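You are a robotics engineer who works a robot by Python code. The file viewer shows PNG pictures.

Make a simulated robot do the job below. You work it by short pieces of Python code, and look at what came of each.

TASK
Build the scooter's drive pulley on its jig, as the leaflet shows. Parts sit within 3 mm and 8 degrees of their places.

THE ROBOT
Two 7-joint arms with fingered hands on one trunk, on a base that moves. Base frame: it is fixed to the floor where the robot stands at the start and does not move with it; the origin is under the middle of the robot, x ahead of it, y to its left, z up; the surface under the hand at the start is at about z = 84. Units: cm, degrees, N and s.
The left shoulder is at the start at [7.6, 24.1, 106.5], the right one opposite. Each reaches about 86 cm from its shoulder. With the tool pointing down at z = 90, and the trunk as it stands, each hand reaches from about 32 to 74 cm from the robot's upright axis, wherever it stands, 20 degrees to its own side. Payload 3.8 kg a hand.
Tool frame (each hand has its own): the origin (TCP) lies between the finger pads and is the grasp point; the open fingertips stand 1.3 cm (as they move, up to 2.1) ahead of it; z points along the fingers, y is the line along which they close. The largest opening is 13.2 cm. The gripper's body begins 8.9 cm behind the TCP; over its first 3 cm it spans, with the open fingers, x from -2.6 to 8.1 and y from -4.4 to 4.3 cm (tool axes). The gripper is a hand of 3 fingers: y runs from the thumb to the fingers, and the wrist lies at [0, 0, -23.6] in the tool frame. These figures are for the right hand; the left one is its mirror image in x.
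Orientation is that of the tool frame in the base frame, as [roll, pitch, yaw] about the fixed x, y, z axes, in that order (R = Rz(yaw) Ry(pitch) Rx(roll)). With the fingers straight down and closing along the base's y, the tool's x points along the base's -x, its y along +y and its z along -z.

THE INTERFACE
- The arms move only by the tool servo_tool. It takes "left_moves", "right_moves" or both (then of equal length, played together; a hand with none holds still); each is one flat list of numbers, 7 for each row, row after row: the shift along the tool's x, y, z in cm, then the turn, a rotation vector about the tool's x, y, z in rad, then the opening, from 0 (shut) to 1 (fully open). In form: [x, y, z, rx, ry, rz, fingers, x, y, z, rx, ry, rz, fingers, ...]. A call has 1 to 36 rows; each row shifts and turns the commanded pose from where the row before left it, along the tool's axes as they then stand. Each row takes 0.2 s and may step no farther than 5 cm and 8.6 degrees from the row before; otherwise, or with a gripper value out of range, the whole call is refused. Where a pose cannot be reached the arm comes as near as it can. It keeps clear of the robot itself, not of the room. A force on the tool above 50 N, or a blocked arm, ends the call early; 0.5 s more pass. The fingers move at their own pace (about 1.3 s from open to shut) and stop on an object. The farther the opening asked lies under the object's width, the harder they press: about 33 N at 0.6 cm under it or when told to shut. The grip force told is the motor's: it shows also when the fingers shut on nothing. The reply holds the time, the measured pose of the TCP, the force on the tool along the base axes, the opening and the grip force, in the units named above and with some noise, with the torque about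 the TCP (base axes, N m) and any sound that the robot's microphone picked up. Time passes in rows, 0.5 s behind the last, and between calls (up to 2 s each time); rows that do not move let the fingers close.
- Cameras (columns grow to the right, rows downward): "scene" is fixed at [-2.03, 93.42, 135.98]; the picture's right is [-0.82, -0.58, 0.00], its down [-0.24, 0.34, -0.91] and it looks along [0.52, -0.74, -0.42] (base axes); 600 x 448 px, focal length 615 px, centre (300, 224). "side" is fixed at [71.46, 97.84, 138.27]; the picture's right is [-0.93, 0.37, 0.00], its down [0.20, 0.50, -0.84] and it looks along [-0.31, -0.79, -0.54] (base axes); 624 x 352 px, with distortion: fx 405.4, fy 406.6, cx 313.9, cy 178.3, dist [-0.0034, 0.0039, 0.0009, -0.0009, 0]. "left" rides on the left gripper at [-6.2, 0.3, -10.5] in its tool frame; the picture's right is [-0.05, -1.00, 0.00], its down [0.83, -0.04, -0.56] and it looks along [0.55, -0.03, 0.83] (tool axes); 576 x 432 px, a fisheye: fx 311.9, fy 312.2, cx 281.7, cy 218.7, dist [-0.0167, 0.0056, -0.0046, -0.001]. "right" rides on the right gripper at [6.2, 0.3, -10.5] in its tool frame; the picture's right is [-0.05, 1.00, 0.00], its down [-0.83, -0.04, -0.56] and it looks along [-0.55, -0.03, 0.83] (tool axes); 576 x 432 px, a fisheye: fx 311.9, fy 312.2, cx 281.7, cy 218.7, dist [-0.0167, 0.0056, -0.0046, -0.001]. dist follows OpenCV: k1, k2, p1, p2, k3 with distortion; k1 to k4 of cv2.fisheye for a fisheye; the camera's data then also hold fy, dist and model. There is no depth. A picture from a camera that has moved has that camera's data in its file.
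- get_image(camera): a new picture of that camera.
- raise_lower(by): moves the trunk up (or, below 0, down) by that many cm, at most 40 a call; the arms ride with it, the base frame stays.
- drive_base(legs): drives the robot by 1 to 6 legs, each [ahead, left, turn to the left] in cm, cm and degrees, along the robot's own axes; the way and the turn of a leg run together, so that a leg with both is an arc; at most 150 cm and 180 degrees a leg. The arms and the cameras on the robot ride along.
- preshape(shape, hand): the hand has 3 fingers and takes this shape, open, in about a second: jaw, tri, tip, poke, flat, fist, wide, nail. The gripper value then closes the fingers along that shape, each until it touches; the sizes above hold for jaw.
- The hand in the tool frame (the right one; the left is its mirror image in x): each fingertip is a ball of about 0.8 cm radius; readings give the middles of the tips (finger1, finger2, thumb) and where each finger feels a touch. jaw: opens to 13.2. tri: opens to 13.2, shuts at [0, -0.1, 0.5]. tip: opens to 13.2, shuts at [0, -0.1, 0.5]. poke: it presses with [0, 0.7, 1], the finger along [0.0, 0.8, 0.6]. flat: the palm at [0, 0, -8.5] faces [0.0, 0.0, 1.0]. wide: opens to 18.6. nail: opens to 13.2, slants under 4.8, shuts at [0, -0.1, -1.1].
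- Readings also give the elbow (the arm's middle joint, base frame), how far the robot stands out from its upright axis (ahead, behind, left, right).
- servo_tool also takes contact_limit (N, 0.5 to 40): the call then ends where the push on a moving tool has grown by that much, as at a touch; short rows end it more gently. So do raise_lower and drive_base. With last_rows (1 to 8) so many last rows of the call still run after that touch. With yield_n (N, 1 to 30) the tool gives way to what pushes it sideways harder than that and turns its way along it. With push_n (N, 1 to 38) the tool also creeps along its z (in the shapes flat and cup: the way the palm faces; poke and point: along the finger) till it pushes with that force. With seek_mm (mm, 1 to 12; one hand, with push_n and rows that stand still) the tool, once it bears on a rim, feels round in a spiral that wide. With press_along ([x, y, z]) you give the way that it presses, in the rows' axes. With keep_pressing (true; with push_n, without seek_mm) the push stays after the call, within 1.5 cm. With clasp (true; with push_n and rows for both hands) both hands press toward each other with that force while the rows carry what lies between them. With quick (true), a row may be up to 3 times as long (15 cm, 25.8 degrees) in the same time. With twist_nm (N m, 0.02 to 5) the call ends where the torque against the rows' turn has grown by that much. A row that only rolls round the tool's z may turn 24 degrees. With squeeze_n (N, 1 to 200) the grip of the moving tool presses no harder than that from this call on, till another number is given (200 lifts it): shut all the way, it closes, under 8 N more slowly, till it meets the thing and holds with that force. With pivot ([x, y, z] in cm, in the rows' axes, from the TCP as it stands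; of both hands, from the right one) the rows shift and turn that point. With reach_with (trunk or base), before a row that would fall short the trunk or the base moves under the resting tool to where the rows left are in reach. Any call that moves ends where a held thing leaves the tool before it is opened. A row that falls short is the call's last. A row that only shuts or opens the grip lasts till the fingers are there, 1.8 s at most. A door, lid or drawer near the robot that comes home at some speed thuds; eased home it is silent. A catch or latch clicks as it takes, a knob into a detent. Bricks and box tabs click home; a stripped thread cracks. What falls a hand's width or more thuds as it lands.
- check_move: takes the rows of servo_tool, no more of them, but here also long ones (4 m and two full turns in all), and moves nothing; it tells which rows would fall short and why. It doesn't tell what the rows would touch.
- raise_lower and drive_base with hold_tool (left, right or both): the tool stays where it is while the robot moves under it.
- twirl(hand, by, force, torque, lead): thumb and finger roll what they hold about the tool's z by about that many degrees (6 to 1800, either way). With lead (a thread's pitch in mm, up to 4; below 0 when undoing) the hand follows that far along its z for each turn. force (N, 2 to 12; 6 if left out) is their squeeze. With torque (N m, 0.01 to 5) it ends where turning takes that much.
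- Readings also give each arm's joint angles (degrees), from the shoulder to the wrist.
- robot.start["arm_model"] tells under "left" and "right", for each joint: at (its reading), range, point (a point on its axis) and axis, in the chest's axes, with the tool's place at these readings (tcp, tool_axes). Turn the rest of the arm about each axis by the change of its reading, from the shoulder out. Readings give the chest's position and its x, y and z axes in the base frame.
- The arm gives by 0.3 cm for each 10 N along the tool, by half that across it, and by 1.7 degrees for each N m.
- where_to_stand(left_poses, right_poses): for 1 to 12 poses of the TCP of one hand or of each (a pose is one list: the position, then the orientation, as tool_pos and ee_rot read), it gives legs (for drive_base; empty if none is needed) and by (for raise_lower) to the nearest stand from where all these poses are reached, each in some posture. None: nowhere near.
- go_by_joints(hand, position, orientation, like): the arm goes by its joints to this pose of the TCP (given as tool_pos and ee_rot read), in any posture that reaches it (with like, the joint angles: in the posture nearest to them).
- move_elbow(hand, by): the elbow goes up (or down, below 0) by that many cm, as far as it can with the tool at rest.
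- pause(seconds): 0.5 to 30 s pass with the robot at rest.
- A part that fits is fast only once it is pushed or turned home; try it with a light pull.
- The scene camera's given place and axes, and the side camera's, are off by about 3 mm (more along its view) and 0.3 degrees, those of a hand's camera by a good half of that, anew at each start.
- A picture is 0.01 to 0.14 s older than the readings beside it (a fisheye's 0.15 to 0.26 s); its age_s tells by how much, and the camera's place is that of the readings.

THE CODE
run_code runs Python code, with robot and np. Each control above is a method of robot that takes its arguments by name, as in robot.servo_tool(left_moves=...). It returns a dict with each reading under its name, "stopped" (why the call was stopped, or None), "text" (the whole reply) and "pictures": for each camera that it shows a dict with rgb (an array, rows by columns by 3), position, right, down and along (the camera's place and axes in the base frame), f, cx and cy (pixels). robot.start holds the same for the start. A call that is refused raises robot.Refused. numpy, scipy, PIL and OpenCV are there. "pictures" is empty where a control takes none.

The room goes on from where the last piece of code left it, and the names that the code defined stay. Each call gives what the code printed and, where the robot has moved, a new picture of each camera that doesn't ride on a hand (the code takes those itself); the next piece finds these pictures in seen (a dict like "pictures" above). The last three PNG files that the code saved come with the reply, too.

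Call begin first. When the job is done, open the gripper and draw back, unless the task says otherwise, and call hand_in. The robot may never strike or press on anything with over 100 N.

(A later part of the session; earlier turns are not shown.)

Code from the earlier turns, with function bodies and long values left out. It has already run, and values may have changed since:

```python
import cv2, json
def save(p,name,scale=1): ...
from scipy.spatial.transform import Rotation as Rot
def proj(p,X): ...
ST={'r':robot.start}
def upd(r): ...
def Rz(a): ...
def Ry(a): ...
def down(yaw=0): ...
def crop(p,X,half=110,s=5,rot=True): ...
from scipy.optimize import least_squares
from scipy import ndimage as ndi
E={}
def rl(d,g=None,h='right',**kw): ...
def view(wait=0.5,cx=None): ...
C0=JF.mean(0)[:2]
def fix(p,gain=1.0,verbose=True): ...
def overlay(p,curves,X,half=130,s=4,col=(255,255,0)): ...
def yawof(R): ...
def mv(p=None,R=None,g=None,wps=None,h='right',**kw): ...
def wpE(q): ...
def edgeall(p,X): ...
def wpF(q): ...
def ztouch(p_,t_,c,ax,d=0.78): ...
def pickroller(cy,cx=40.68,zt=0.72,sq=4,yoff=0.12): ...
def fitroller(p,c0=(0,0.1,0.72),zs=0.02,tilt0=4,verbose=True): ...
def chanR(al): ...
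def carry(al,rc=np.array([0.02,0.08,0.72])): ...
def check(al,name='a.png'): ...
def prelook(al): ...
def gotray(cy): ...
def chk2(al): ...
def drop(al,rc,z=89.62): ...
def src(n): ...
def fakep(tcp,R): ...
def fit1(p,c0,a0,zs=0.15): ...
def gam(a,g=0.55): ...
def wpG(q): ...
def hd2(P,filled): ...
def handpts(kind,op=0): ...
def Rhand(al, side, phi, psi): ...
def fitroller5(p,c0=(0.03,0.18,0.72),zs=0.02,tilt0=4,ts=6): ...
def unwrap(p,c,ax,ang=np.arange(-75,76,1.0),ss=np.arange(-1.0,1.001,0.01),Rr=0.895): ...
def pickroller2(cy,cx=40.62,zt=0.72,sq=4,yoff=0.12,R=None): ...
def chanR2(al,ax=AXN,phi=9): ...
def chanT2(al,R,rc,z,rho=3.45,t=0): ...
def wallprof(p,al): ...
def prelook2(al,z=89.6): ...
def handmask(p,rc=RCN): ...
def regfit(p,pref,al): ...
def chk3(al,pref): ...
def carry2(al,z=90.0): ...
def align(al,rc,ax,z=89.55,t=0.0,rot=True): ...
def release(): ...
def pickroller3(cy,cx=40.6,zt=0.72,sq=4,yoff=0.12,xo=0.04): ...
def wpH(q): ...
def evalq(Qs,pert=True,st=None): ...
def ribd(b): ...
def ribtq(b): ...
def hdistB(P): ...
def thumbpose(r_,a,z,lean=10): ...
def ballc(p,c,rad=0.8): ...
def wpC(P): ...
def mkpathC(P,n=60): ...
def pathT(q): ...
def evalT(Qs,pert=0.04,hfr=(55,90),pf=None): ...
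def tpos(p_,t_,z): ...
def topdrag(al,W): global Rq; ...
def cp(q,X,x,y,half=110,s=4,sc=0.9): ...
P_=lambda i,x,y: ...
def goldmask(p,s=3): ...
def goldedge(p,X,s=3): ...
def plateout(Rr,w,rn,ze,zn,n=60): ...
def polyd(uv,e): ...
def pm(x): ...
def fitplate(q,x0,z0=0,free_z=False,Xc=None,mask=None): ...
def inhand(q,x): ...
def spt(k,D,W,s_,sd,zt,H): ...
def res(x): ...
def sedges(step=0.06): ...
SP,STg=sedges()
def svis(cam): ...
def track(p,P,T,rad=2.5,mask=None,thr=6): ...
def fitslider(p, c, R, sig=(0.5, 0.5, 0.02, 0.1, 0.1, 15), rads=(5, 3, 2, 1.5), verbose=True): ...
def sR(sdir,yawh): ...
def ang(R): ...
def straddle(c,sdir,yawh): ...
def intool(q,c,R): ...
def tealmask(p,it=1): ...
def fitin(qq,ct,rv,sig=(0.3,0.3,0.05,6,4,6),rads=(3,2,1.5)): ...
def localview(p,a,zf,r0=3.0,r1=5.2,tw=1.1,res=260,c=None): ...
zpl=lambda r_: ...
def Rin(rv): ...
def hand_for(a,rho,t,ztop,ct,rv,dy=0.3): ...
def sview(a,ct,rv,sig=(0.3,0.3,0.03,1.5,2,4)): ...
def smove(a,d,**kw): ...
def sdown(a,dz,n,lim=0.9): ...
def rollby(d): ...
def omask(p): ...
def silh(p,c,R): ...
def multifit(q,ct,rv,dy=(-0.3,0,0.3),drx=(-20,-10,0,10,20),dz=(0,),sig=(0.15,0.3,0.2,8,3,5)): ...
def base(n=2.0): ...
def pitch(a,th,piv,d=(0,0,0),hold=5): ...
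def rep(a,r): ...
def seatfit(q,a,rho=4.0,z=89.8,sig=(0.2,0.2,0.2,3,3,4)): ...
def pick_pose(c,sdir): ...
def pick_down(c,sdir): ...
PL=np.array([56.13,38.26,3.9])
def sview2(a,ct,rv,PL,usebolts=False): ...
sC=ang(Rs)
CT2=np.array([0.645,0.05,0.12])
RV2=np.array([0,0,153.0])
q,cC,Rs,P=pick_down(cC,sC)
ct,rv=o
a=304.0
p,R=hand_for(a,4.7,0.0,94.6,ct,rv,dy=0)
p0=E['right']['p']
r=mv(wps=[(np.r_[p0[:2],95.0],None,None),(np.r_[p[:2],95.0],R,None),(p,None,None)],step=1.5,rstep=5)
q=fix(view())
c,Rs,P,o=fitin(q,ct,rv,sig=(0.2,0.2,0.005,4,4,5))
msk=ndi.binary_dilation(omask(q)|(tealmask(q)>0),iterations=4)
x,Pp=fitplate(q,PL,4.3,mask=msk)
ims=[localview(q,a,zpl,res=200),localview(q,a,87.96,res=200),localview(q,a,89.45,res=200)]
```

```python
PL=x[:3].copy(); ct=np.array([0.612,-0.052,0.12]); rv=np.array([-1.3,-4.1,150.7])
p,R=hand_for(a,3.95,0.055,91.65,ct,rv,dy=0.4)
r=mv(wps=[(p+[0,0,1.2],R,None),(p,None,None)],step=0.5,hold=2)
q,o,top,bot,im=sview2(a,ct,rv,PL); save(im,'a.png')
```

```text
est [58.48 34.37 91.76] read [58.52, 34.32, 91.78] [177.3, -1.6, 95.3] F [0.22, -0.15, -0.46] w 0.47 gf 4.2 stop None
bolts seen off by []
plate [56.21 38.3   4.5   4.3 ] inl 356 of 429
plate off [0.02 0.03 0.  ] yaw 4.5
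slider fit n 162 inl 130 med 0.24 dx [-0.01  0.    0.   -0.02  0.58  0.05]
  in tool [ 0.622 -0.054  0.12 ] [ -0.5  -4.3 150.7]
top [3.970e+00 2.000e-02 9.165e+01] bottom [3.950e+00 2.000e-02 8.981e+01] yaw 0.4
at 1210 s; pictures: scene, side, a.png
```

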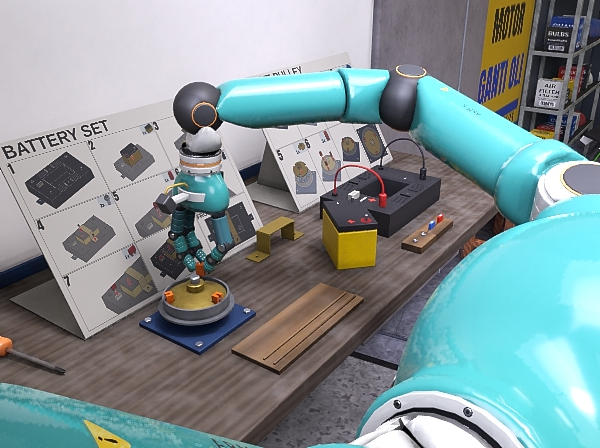

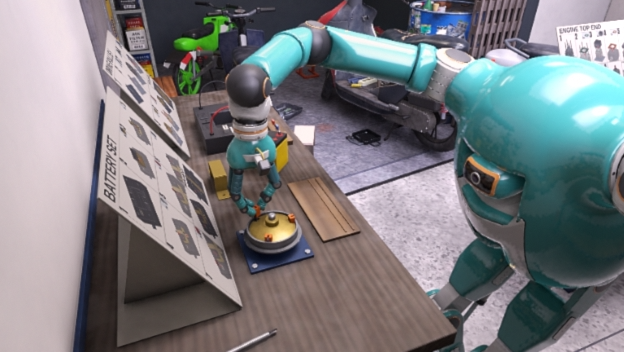

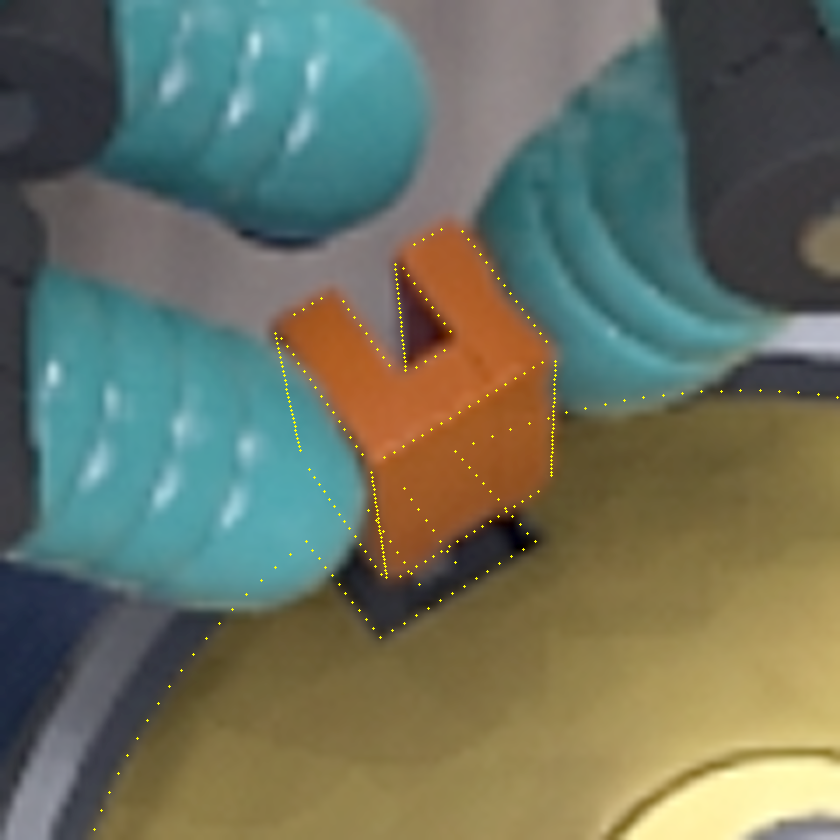

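```python
smove(a,[-0.01,0.05,0],quiet=True)
ok=sdown(a,0.21,3)
q,o,top,bot,im=sview2(a,ct,rv,PL); save(im,'a.png')
```

```text
F(r,t,z) [ 0.14  0.1  -0.15] z 91.55
F(r,t,z) [ 0.09 -0.42 -0.65] z 91.34
F(r,t,z) [ 0.54 -0.21 -0.05] z 91.13
bolts seen off by [[0.04, 0.13]]
plate [56.19 38.24 11.16  4.3 ] inl 332 of 396
plate off [ 0.01 -0.02  0.  ] yaw 11.2
slider fit n 163 inl 128 med 0.28 dx [-0.01  0.    0.    0.32  0.48 -0.01]
  in tool [ 0.619 -0.053  0.12 ] [ -0.6  -3.8 150.7]
top [3.940e+00 7.000e-02 9.102e+01] bottom [ 3.92  0.09 89.18] yaw 0.4
at 1214 s; pictures: scene, side, a.png
```

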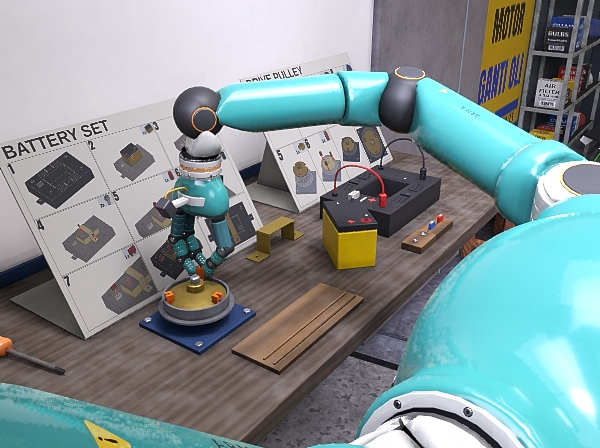

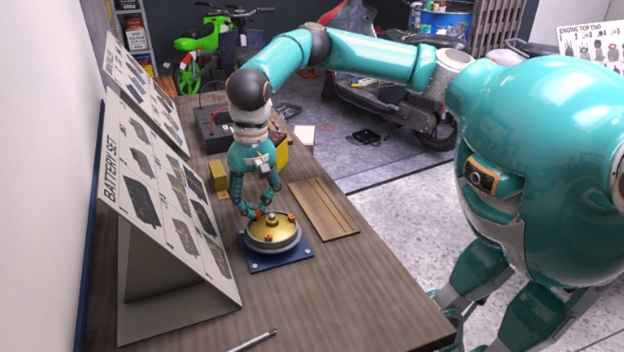

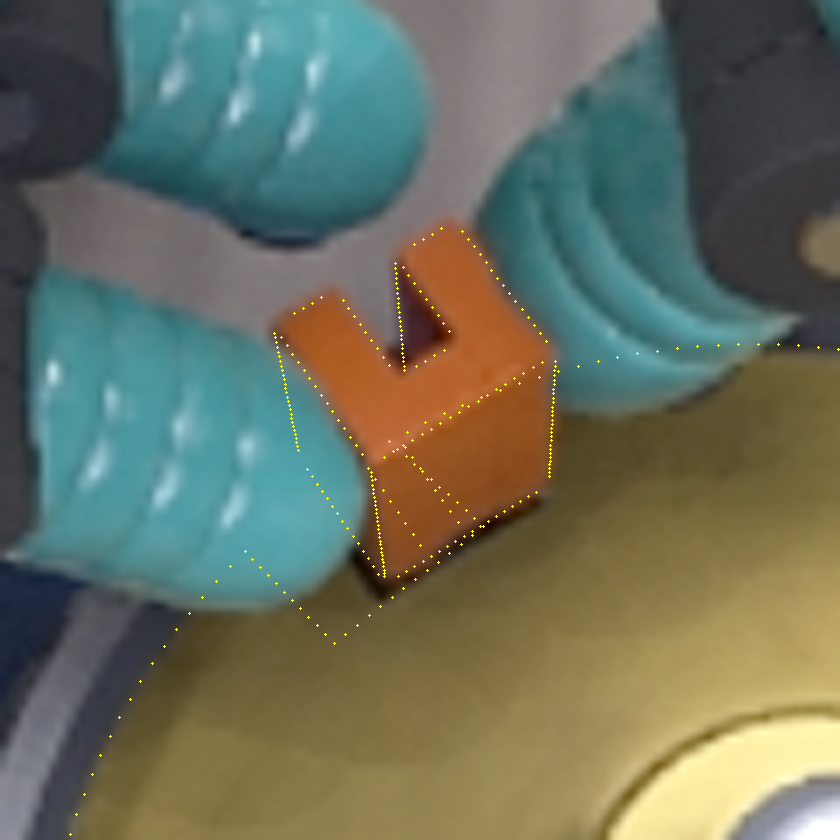

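```python
r=smove(a,[0.12,0,0],hold=3,quiet=True); print(Rz(-a)@np.array(r['right_mean force']))
ok=sdown(a,0.15,4,lim=0.7)
q,o,top,bot,im=sview2(a,ct,rv,PL); save(gam(crop(q,np.r_[C0,0]+Rz(a)@[4,0,89.5],60,7),0.65),'a.png'); print(ST['r'].get('right_touch'))
```

```text
[ 0.05783759 -0.07519849 -0.22      ]
F(r,t,z) [-0.52 -0.01 -0.02] z 90.98
F(r,t,z) [-0.15  0.04  0.22] z 90.83
F(r,t,z) [-0.21 -0.13  0.23] z 90.68
F(r,t,z) [ 0.1  -0.2   0.78] z 90.53
bolts seen off by []
plate [56.19 38.27  2.32  4.3 ] inl 340 of 413
plate off [0. 0. 0.] yaw 2.3
slider fit n 150 inl 111 med 0.29 dx [ 0.01 -0.01  0.   -0.79  0.71 -0.3 ]
  in tool [ 0.603 -0.053  0.12 ] [ -0.6  -5.4 151. ]
top [4.070e+00 6.000e-02 9.042e+01] bottom [4.050e+00 4.000e-02 8.858e+01] yaw 0.1
[[0.82, 0.42, 0.5], None, [0.19, -0.96, 0.6]]
at 1219 s; pictures: scene, side, a.png
```

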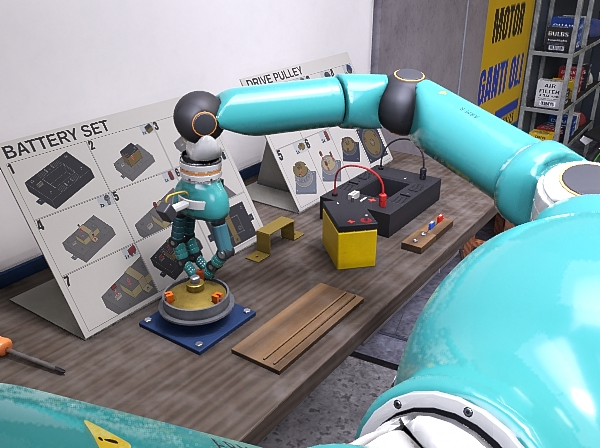

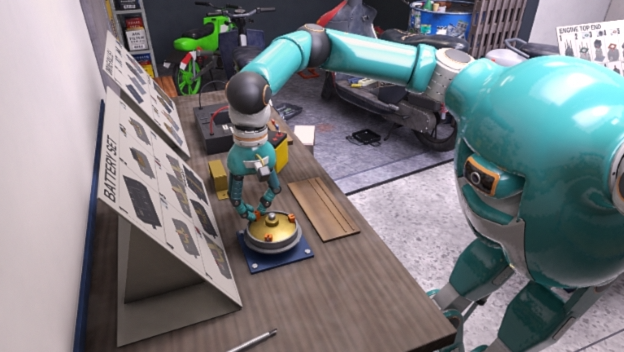

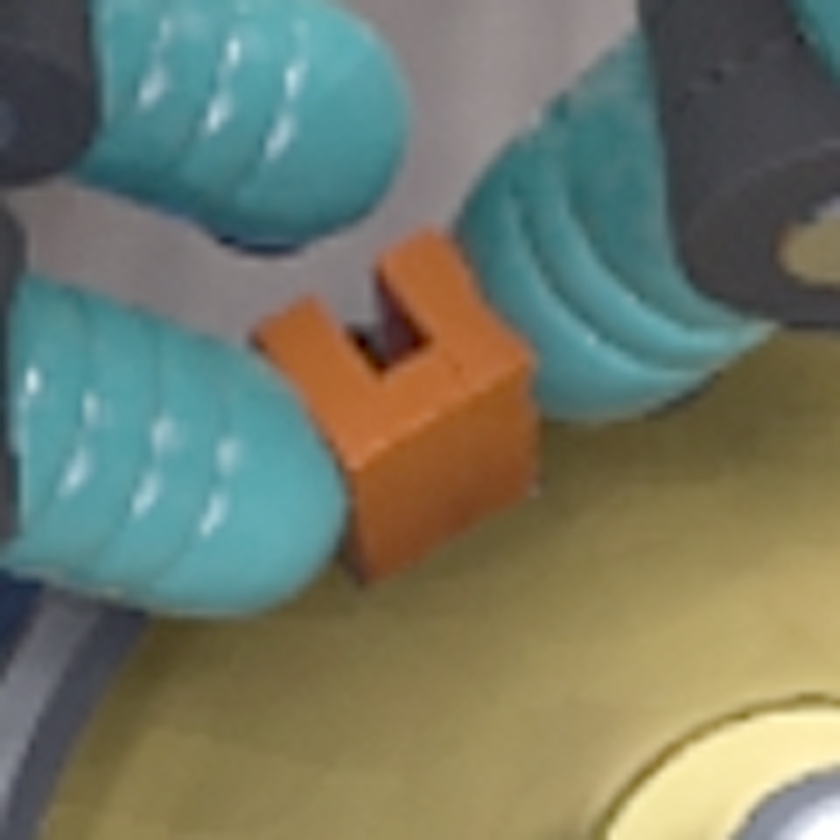

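```python
e=E['right']; Pc=np.r_[C0,0]
for i in range(3):
    Q=Rz(-1.4); r=mv(Pc+Q@(e['p']-Pc),Q@e['R'],step=0.1,rstep=0.7,hold=3,quiet=True,nofuse=True); e=E['right']; a-=1.4
    print((Rz(-a)@np.array(r['right_mean force'])).round(2),r.get('right_touch'))
q=view(); c,Rs,P,o=fitin(q,ct,rv,sig=(0.2,0.2,0.005,3,3,3))
save(gam(crop(q,np.r_[C0,89],130,4),0.65),'a.png')
```

```text
[-0.17  0.37  0.19] [[0.87, 0.39, 0.53], None, [0.23, -0.74, 0.47]]
[-0.17  0.53  0.46] [[0.95, 0.47, 0.55], None, [0.41, -0.7, 0.35]]
[0.1  0.91 0.43] [[0.91, 0.43, 0.63], None, [0.2, -0.77, 0.49]]
slider fit n 155 inl 128 med 0.2 dx [ 0.01  0.01  0.   -0.97  0.12 -0.83]
  in tool [ 0.61  -0.037  0.121] [ -1.5  -5.4 151.5]
at 1223 s; pictures: scene, side, a.png
```

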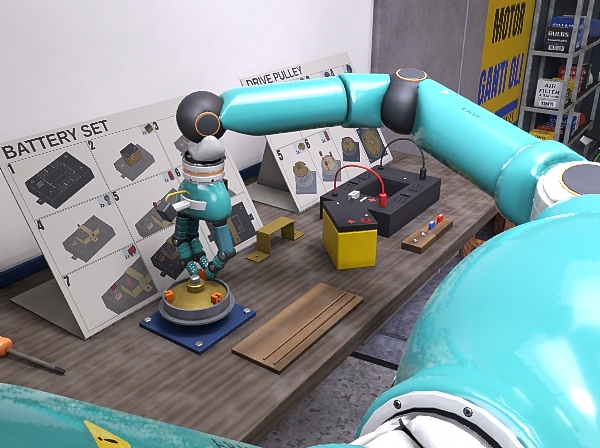

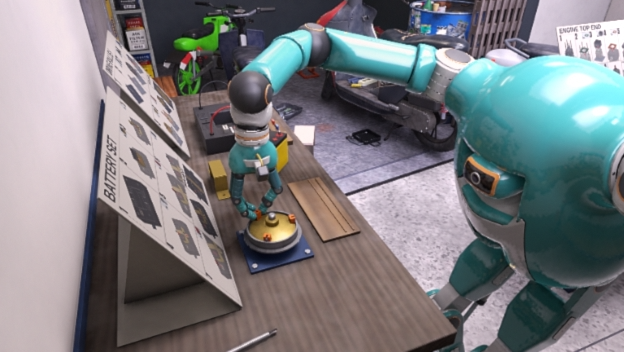

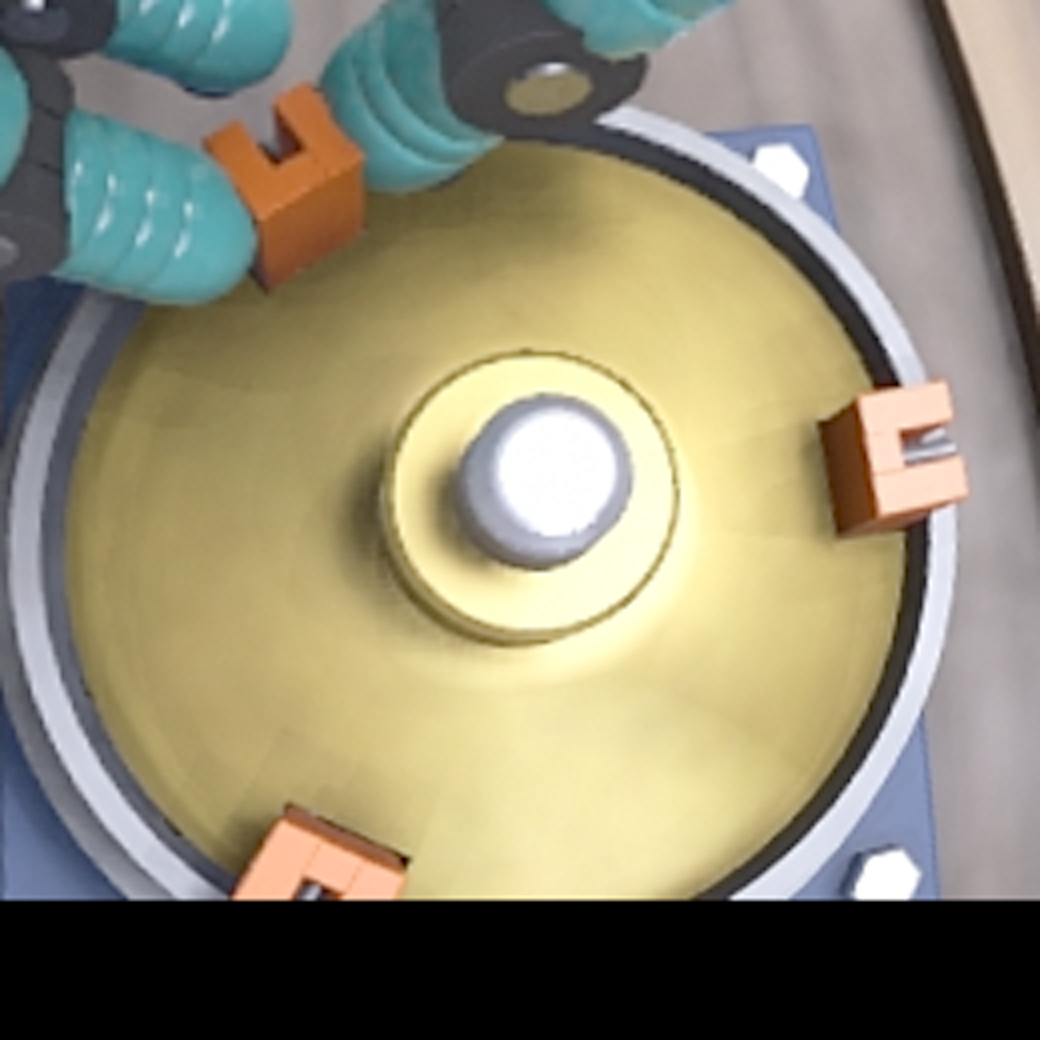

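```python
r=smove(a,[0,0.03,0.04],hold=2,quiet=True)
r=mv(g=0.15,hold=4); print(r.get('right_touch'))
q=view(); save(gam(crop(q,np.r_[C0,0]+Rz(a)@[4,0,89.5],60,7),0.65),'a.png')
r=mv(wps=[(E['right']['p']+[0,0,1.2],None,None)],step=0.4,quiet=True)
r=rl([0,0,4.5],step=1.5,quiet=True)
r=mv(np.r_[C0+Rz(-90)[:2,:2]@[5.5,0],97.0],down(-90),g=0.8,step=1.5,rstep=5)
q=fix(view()); VS=[q]
save(gam(crop(q,np.r_[C0,89],110,4),0.7),'b.png')
```

```text
est [58.28 34.14 90.57] read [58.24, 34.13, 90.48] [177.3, -1.7, 91.1] F [0.26, 0.12, 0.46] w 2.31 gf 0.0 stop None
None
est [56.1  32.74 97.03] read [55.95, 32.77, 97.17] [180.0, 0.3, 89.9] F [0.1, 0.6, 1.3] w 9.32 gf 0.0 stop None
bolts seen off by [[0.04, 0.05], [0.04, 0.04]]
at 1230 s; pictures: scene, side, a.png, b.png
```

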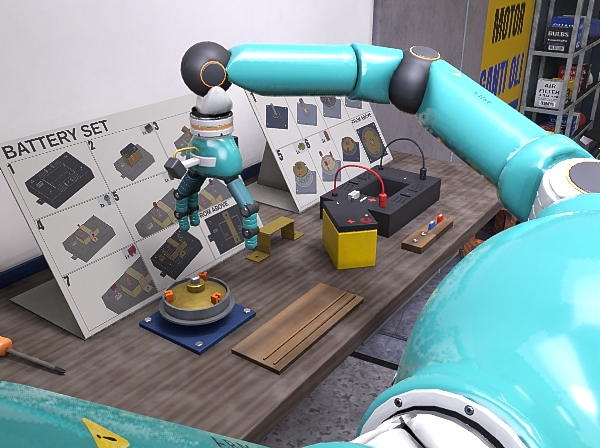

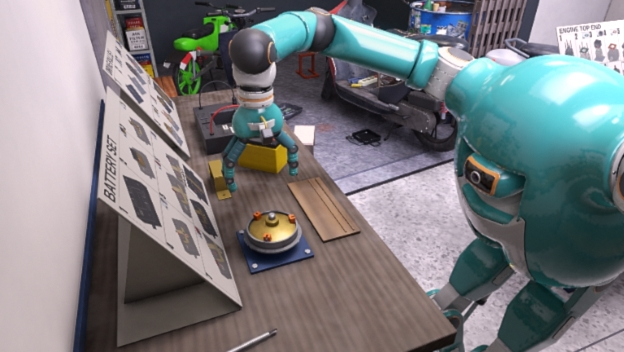

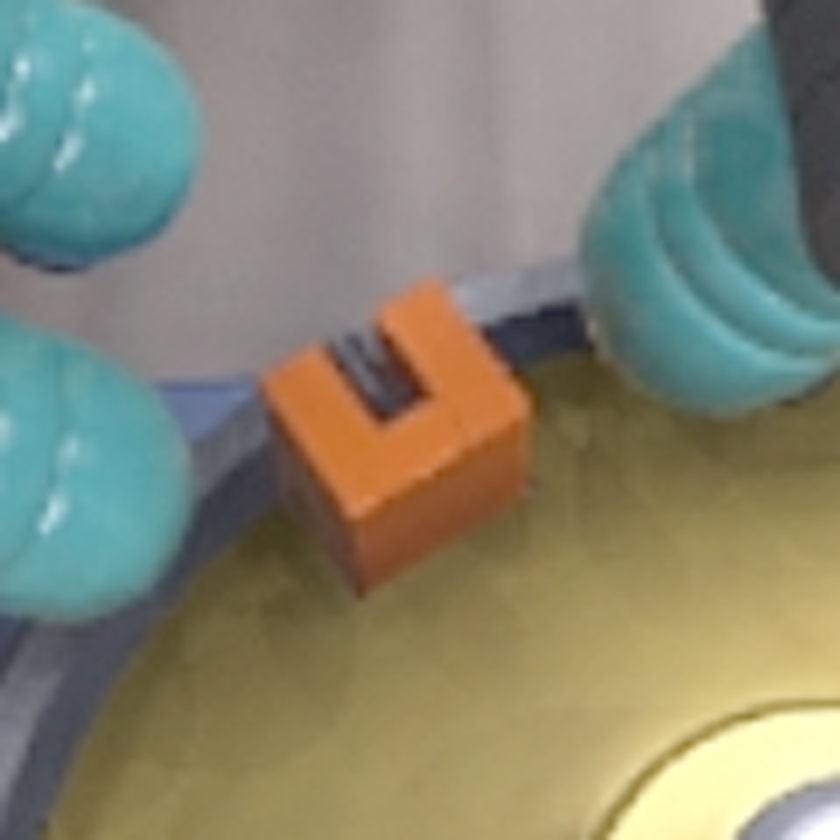

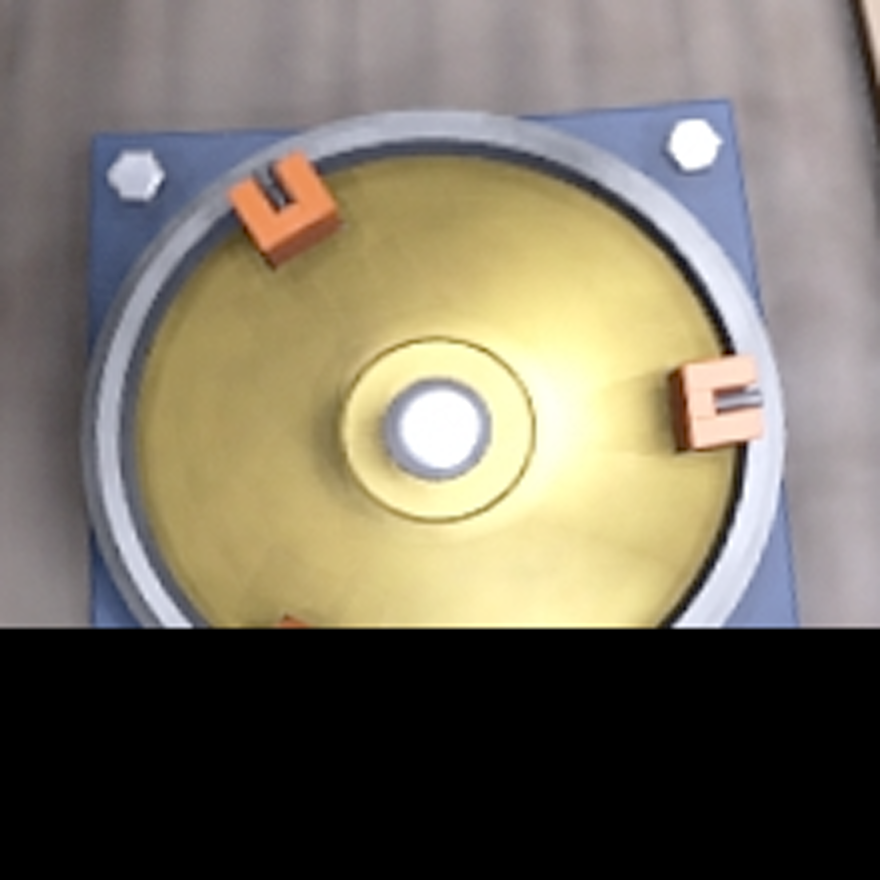

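```python
VS=[]
def lookpose(yaw,pit,dist=16.5,tgt=np.r_[C0,89.3]):
    # camera looks at tgt from hand yaw, hand pitched so that the camera is lower
    R=Rz(yaw)@Ry(-pit)@down(0)
    d=np.array([-0.42,-0.03,0.907]); d/=np.linalg.norm(d)
    return tgt-R@(np.array([6.2,0.3,-10.5])+dist*d),R
for yaw,pit,dist in ((-90,0,19),(-45,15,19),(0,30,19),(45,15,19)):
    p,R=lookpose(yaw,pit,dist)
    tips=np.array([[1.2,6,1.4],[-1.2,6,1.4],[0,-6.2,1.5]])@R.T+p
    print(p.round(1),'lowest tip',tips[:,2].min().round(1))
    r=mv(p,R,step=1.5,rstep=5,quiet=True,contact_limit=5)
    q=fix(view()); VS.append(q)
ims=[gam(crop(q,np.r_[C0,89],100,3),0.7) for q in VS]
save(np.vstack([np.hstack(ims[:2]),np.hstack(ims[2:])]),'a.png')
```

```text
[56.4 40.  96. ] lowest tip 94.5
bolts seen off by [[-0.0, 0.04], [0.01, 0.01]]
[53.9 40.9 95.3] lowest tip 93.7
bolts seen off by [[-0.06, -0.02], [-0.08, -0.1], [-0.08, -0.11]]
[51.2 38.5 94.2] lowest tip 92.4
bolts seen off by [[0.14, 0.07], [0.19, 0.0]]
[53.5 36.  95.3] lowest tip 93.7
bolts seen off by [[0.02, 0.05], [-0.05, 0.12], [-0.06, 0.08]]
at 1242 s; pictures: scene, side, a.png
```

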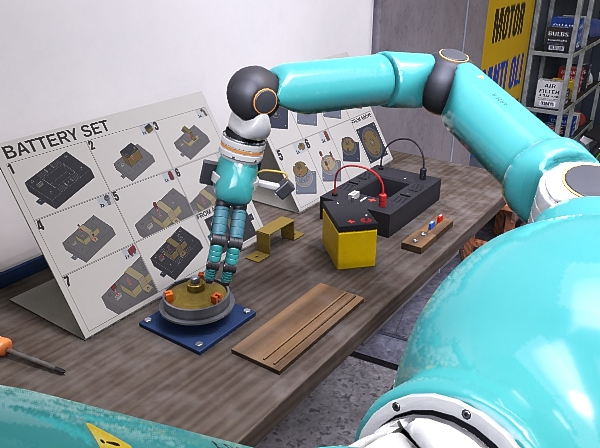

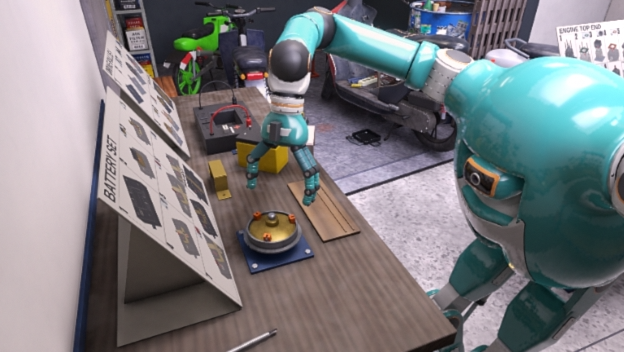

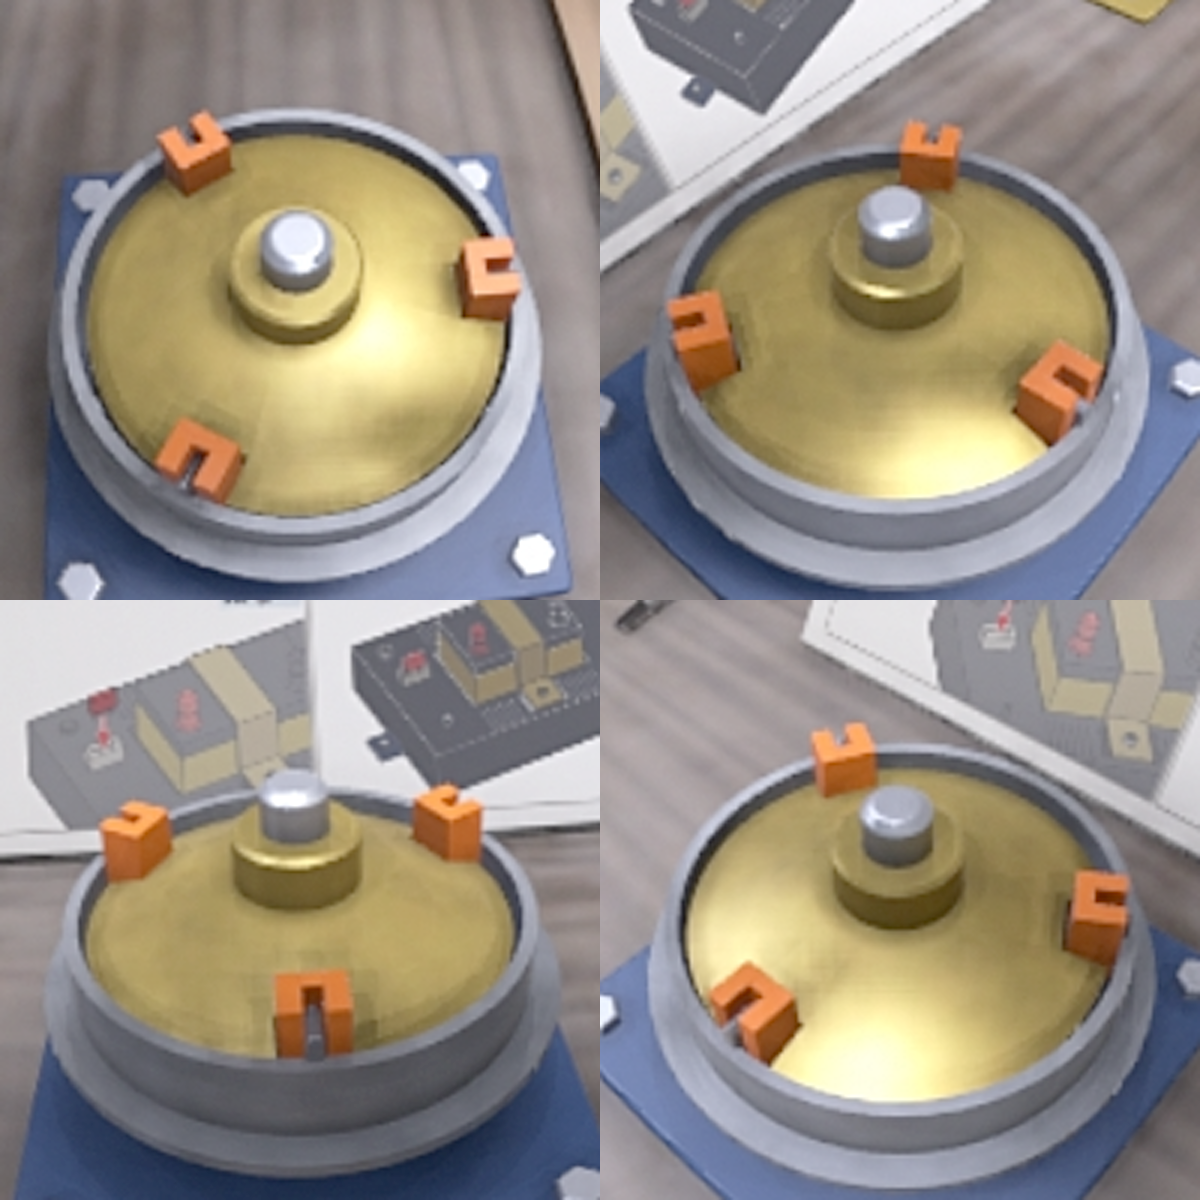

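```python
def jointfit(VS,a,z=89.8):
    c0=np.r_[C0,0]+Rz(a)@[4.03,0,z]; R0=Rz(a); x=np.zeros(6); MK=[tealmask(p) for p in VS]
    pose_=lambda x:(c0+R0@x[:3],R0@Rot.from_rotvec(np.radians(x[3:])).as_matrix())
    for rad in (4,3,2,1.5):
        c,R=pose_(x); T=[]
        for p,mk in zip(VS,MK):
            v=np.zeros(len(SP),bool); v[svis(R.T@(p['position']-c))]=True; v&=SP[:,2]>-0.7; P=SP[v]
            e,n,ok,w=track(p,P@R.T+c,STg[v]@R.T,rad,mk); T.append((p,P[ok],e[ok],n[ok],w[ok]))
        def res(x):
            c,R=pose_(x); o=[]
            for p,P,e,n,w in T:
                d=((proj(p,P@R.T+c)-e)*n).sum(1); o.append(np.sqrt(w)*np.sign(d)*np.sqrt(np.log1p((d/(0.4*rad))**2))*0.4*rad)
            return np.r_[np.concatenate(o),x/np.array([.5,.5,.5,15,15,15])]
        x=least_squares(res,x,x_scale=[.1,.1,.1,3,3,3]).x
    c,R=pose_(x); print(a,'top (r,t,z)',(Rz(-a)@(c-np.r_[C0,0])).round(2),'tilts rx,ry / yaw',x[3:].round(1)); return c,R
SL=[jointfit(VS,a_) for a_ in (60,180,300)]
for q in VS:
    msk=ndi.binary_dilation(omask(q)|(tealmask(q)>0),iterations=3)
    x,Pp=fitplate(q,[C0[0],C0[1],0.5],4.3,mask=msk)
q=VS[2]
cur=[SP[svis(R.T@(q['position']-c))]@R.T+c for c,R in SL]
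tt=np.radians(np.arange(0,360,5)); circ=lambda r_,z_:np.c_[C0[0]+r_*np.cos(tt),C0[1]+r_*np.sin(tt),np.full(len(tt),z_)]
save(gam(overlay(q,cur+[circ(1.2,90.7),circ(4.85,88.97)],np.r_[C0,89],100,5),0.7),'a.png')
```

```text
60 top (r,t,z) [ 4.040e+00 -2.000e-02  8.987e+01] tilts rx,ry / yaw [-3.2 -1.4 -0.2]
180 top (r,t,z) [3.960e+00 4.000e-02 8.987e+01] tilts rx,ry / yaw [ 0.8 -0.7 -0.5]
300 top (r,t,z) [4.030e+00 3.000e-02 8.988e+01] tilts rx,ry / yaw [ 0.9 -2.2  0.1]
plate [56.12 38.17 -3.62  4.3 ] inl 281 of 304
plate [56.22 38.13 -4.1   4.3 ] inl 164 of 261
plate [56.42 38.23 -1.04  4.3 ] inl 150 of 267
plate [56.15 38.28 -3.95  4.3 ] inl 235 of 289
at 1242 s; pictures: a.png
```

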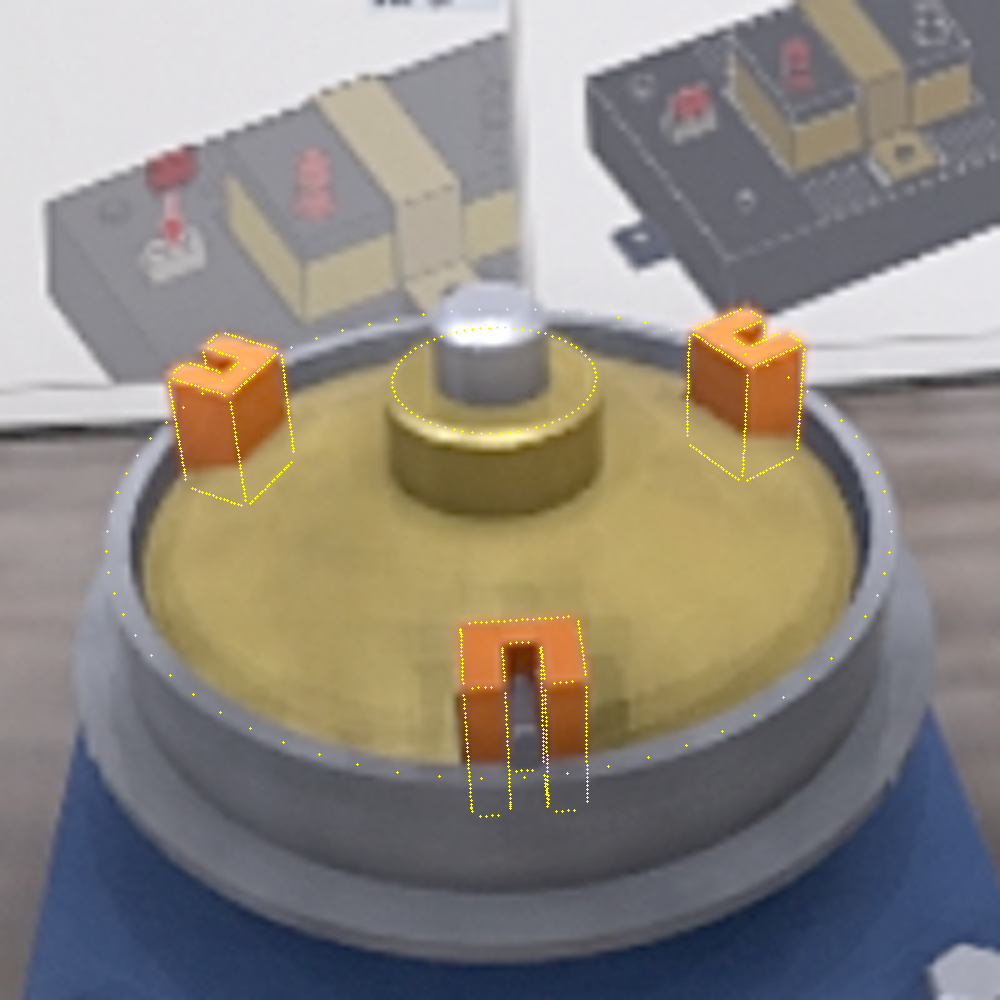

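```python
p0=E['right']['p']
r=mv(wps=[(p0+[-2,0,8],None,1.0),(np.array([48,22,110.]),down(0),1.0)],step=2.5,rstep=6,squeeze_n=200)
R=Rz(-25)@Ry(-25)@down(0)
r=mv(np.array([56,12,108.]),R,step=2.5,rstep=6,contact_limit=5)
q=view(); save(np.ascontiguousarray(q['rgb'][::-1,::-1]),'a.png',2.0)
```

```text
est [ 48.01  22.01 109.97] read [48.03, 22.04, 109.9] [179.9, -0.2, 179.9] F [0.3, 0.6, -0.4] w 13.2 gf 0.0 stop None
est [ 56.02  12.03 108.06] read [56.08, 12.11, 108.21] [179.9, 25.3, 155.0] F [0.0, 0.7, 0.4] w 13.2 gf 0.1 stop None
at 1251 s; pictures: scene, side, a.png
```

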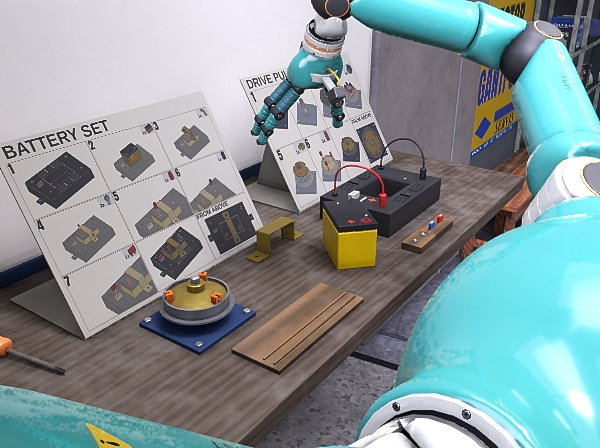

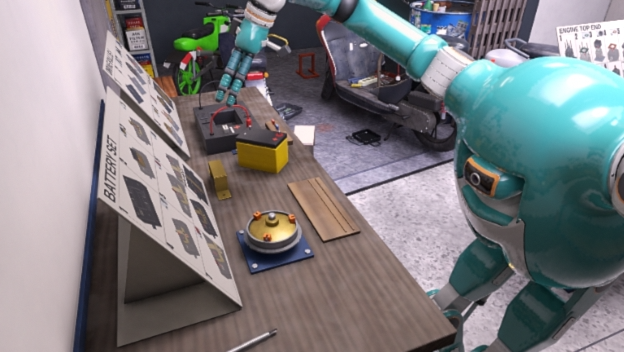

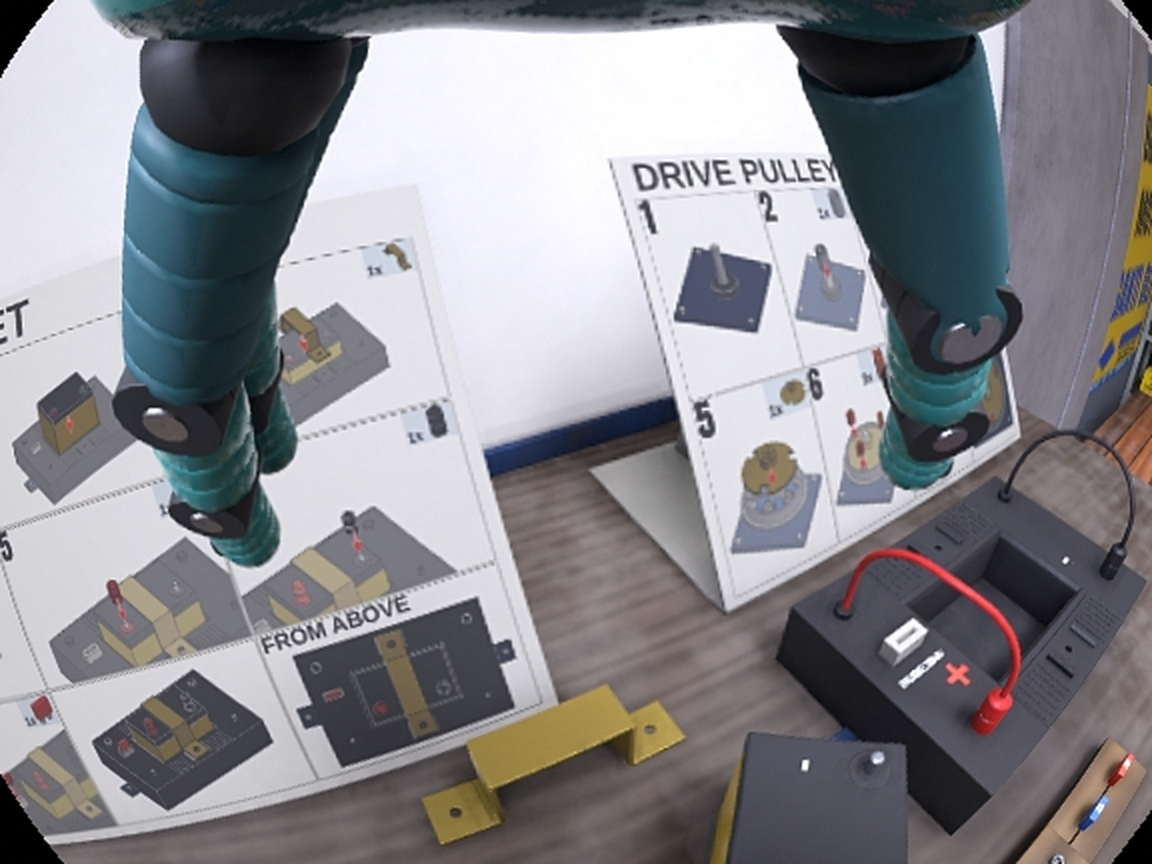

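```python
R=Rz(-40)@Ry(-25)@down(0)
r=mv(np.array([58,-2,108.]),R,step=2.5,rstep=6,contact_limit=5)
q=view(); save(np.ascontiguousarray(q['rgb'][::-1,::-1]),'a.png',2.2)
```

```text
est [ 58.03  -2.04 107.97] read [58.09, -2.14, 107.91] [180.0, 25.3, 140.0] F [0.5, -0.1, -0.3] w 13.2 gf 0.1 stop None
at 1258 s; pictures: scene, side, a.png
```

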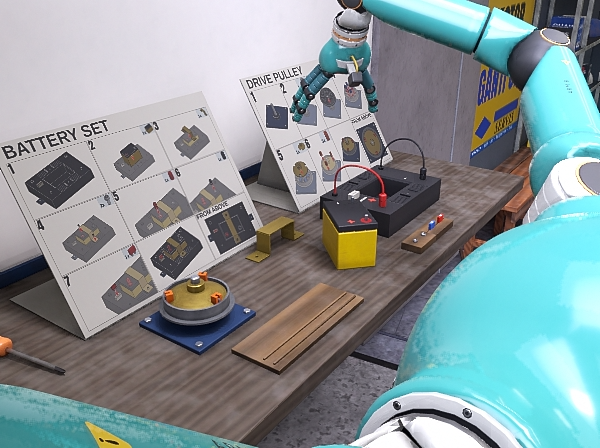

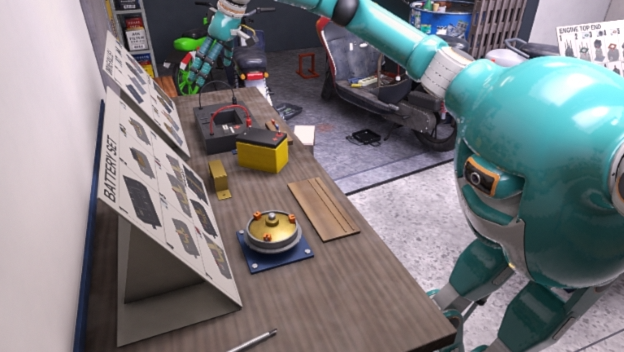

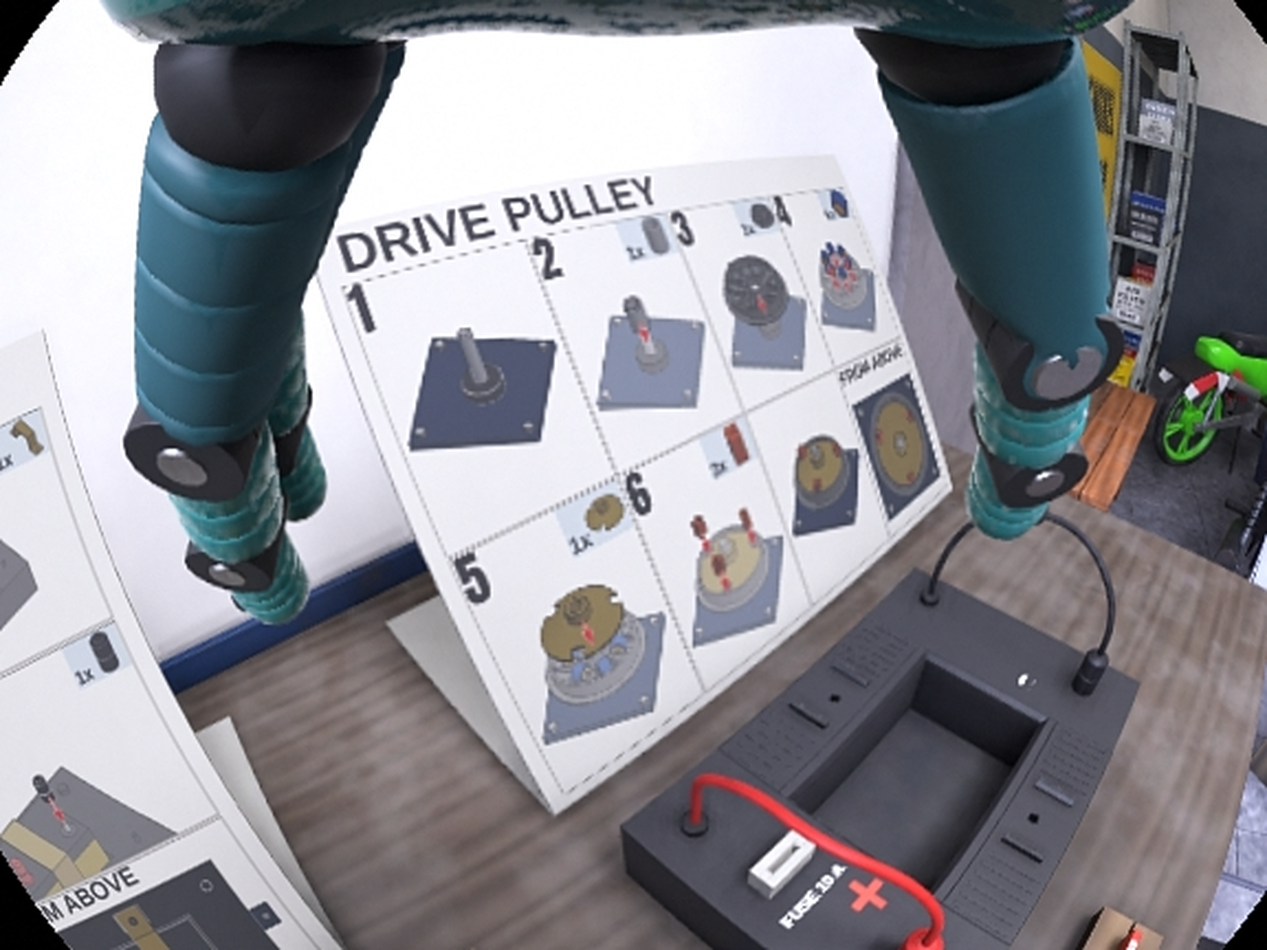

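```python
r=mv(wps=[(np.array([52,2,113.]),Rz(-20)@Ry(-10)@down(0),1.0),(np.array([42,8,114.]),down(0),1.0)],step=2.5,rstep=6)
r=upd(robot.pause(seconds=2)); print(r['right_tool_pos'],r['right_width'],r['left_tool_pos'],r['left_width'])
s=robot.get_image(camera='scene')['pictures']['scene']; save(cv2.resize(s['rgb'][240:390,120:380],None,fx=4,fy=4,interpolation=cv2.INTER_CUBIC),'a.png')
```

```text
est [ 42.     8.06 113.95] read [42.01, 8.17, 113.87] [180.0, 0.2, 179.8] F [-0.4, -0.4, 0.1] w 13.2 gf 0.0 stop None
[42.04, 8.17, 113.87] 13.2 [35.88, 95.2, 117.43] 13.16
at 1263 s; pictures: scene, side, a.png
```

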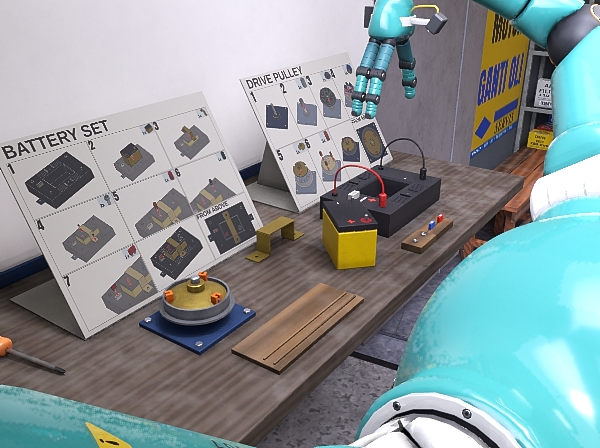

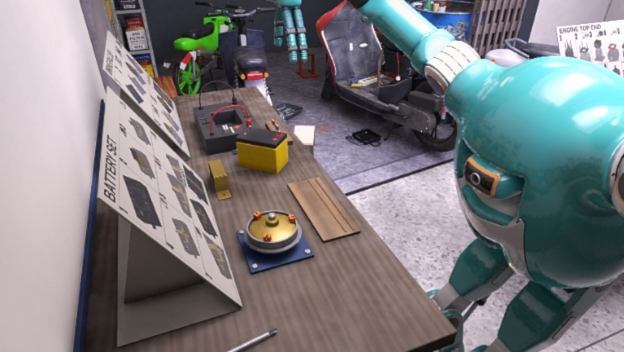

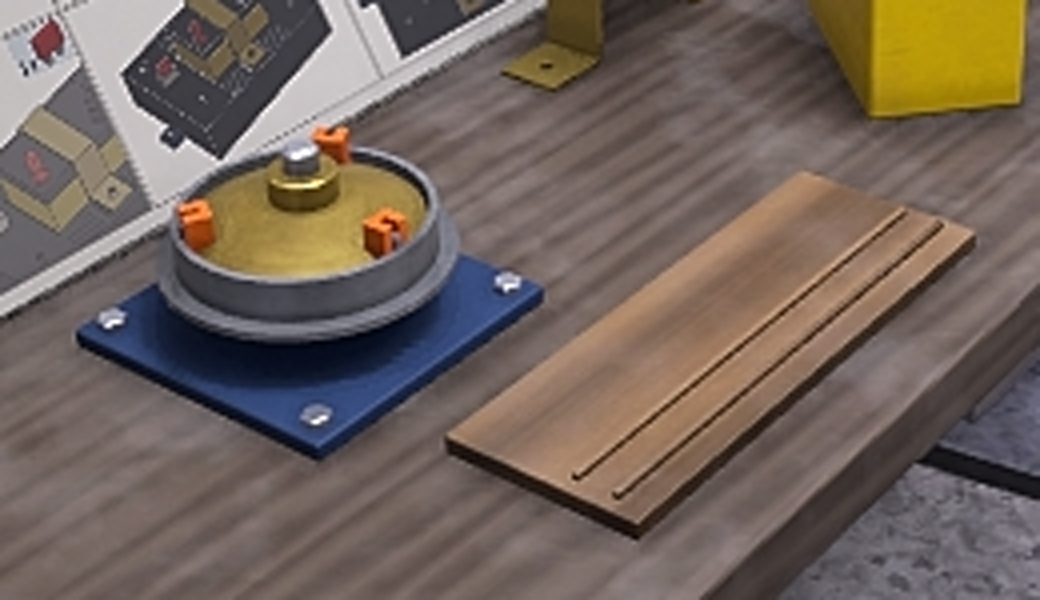

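Request:
hand_in()

```text
Handed in.
```

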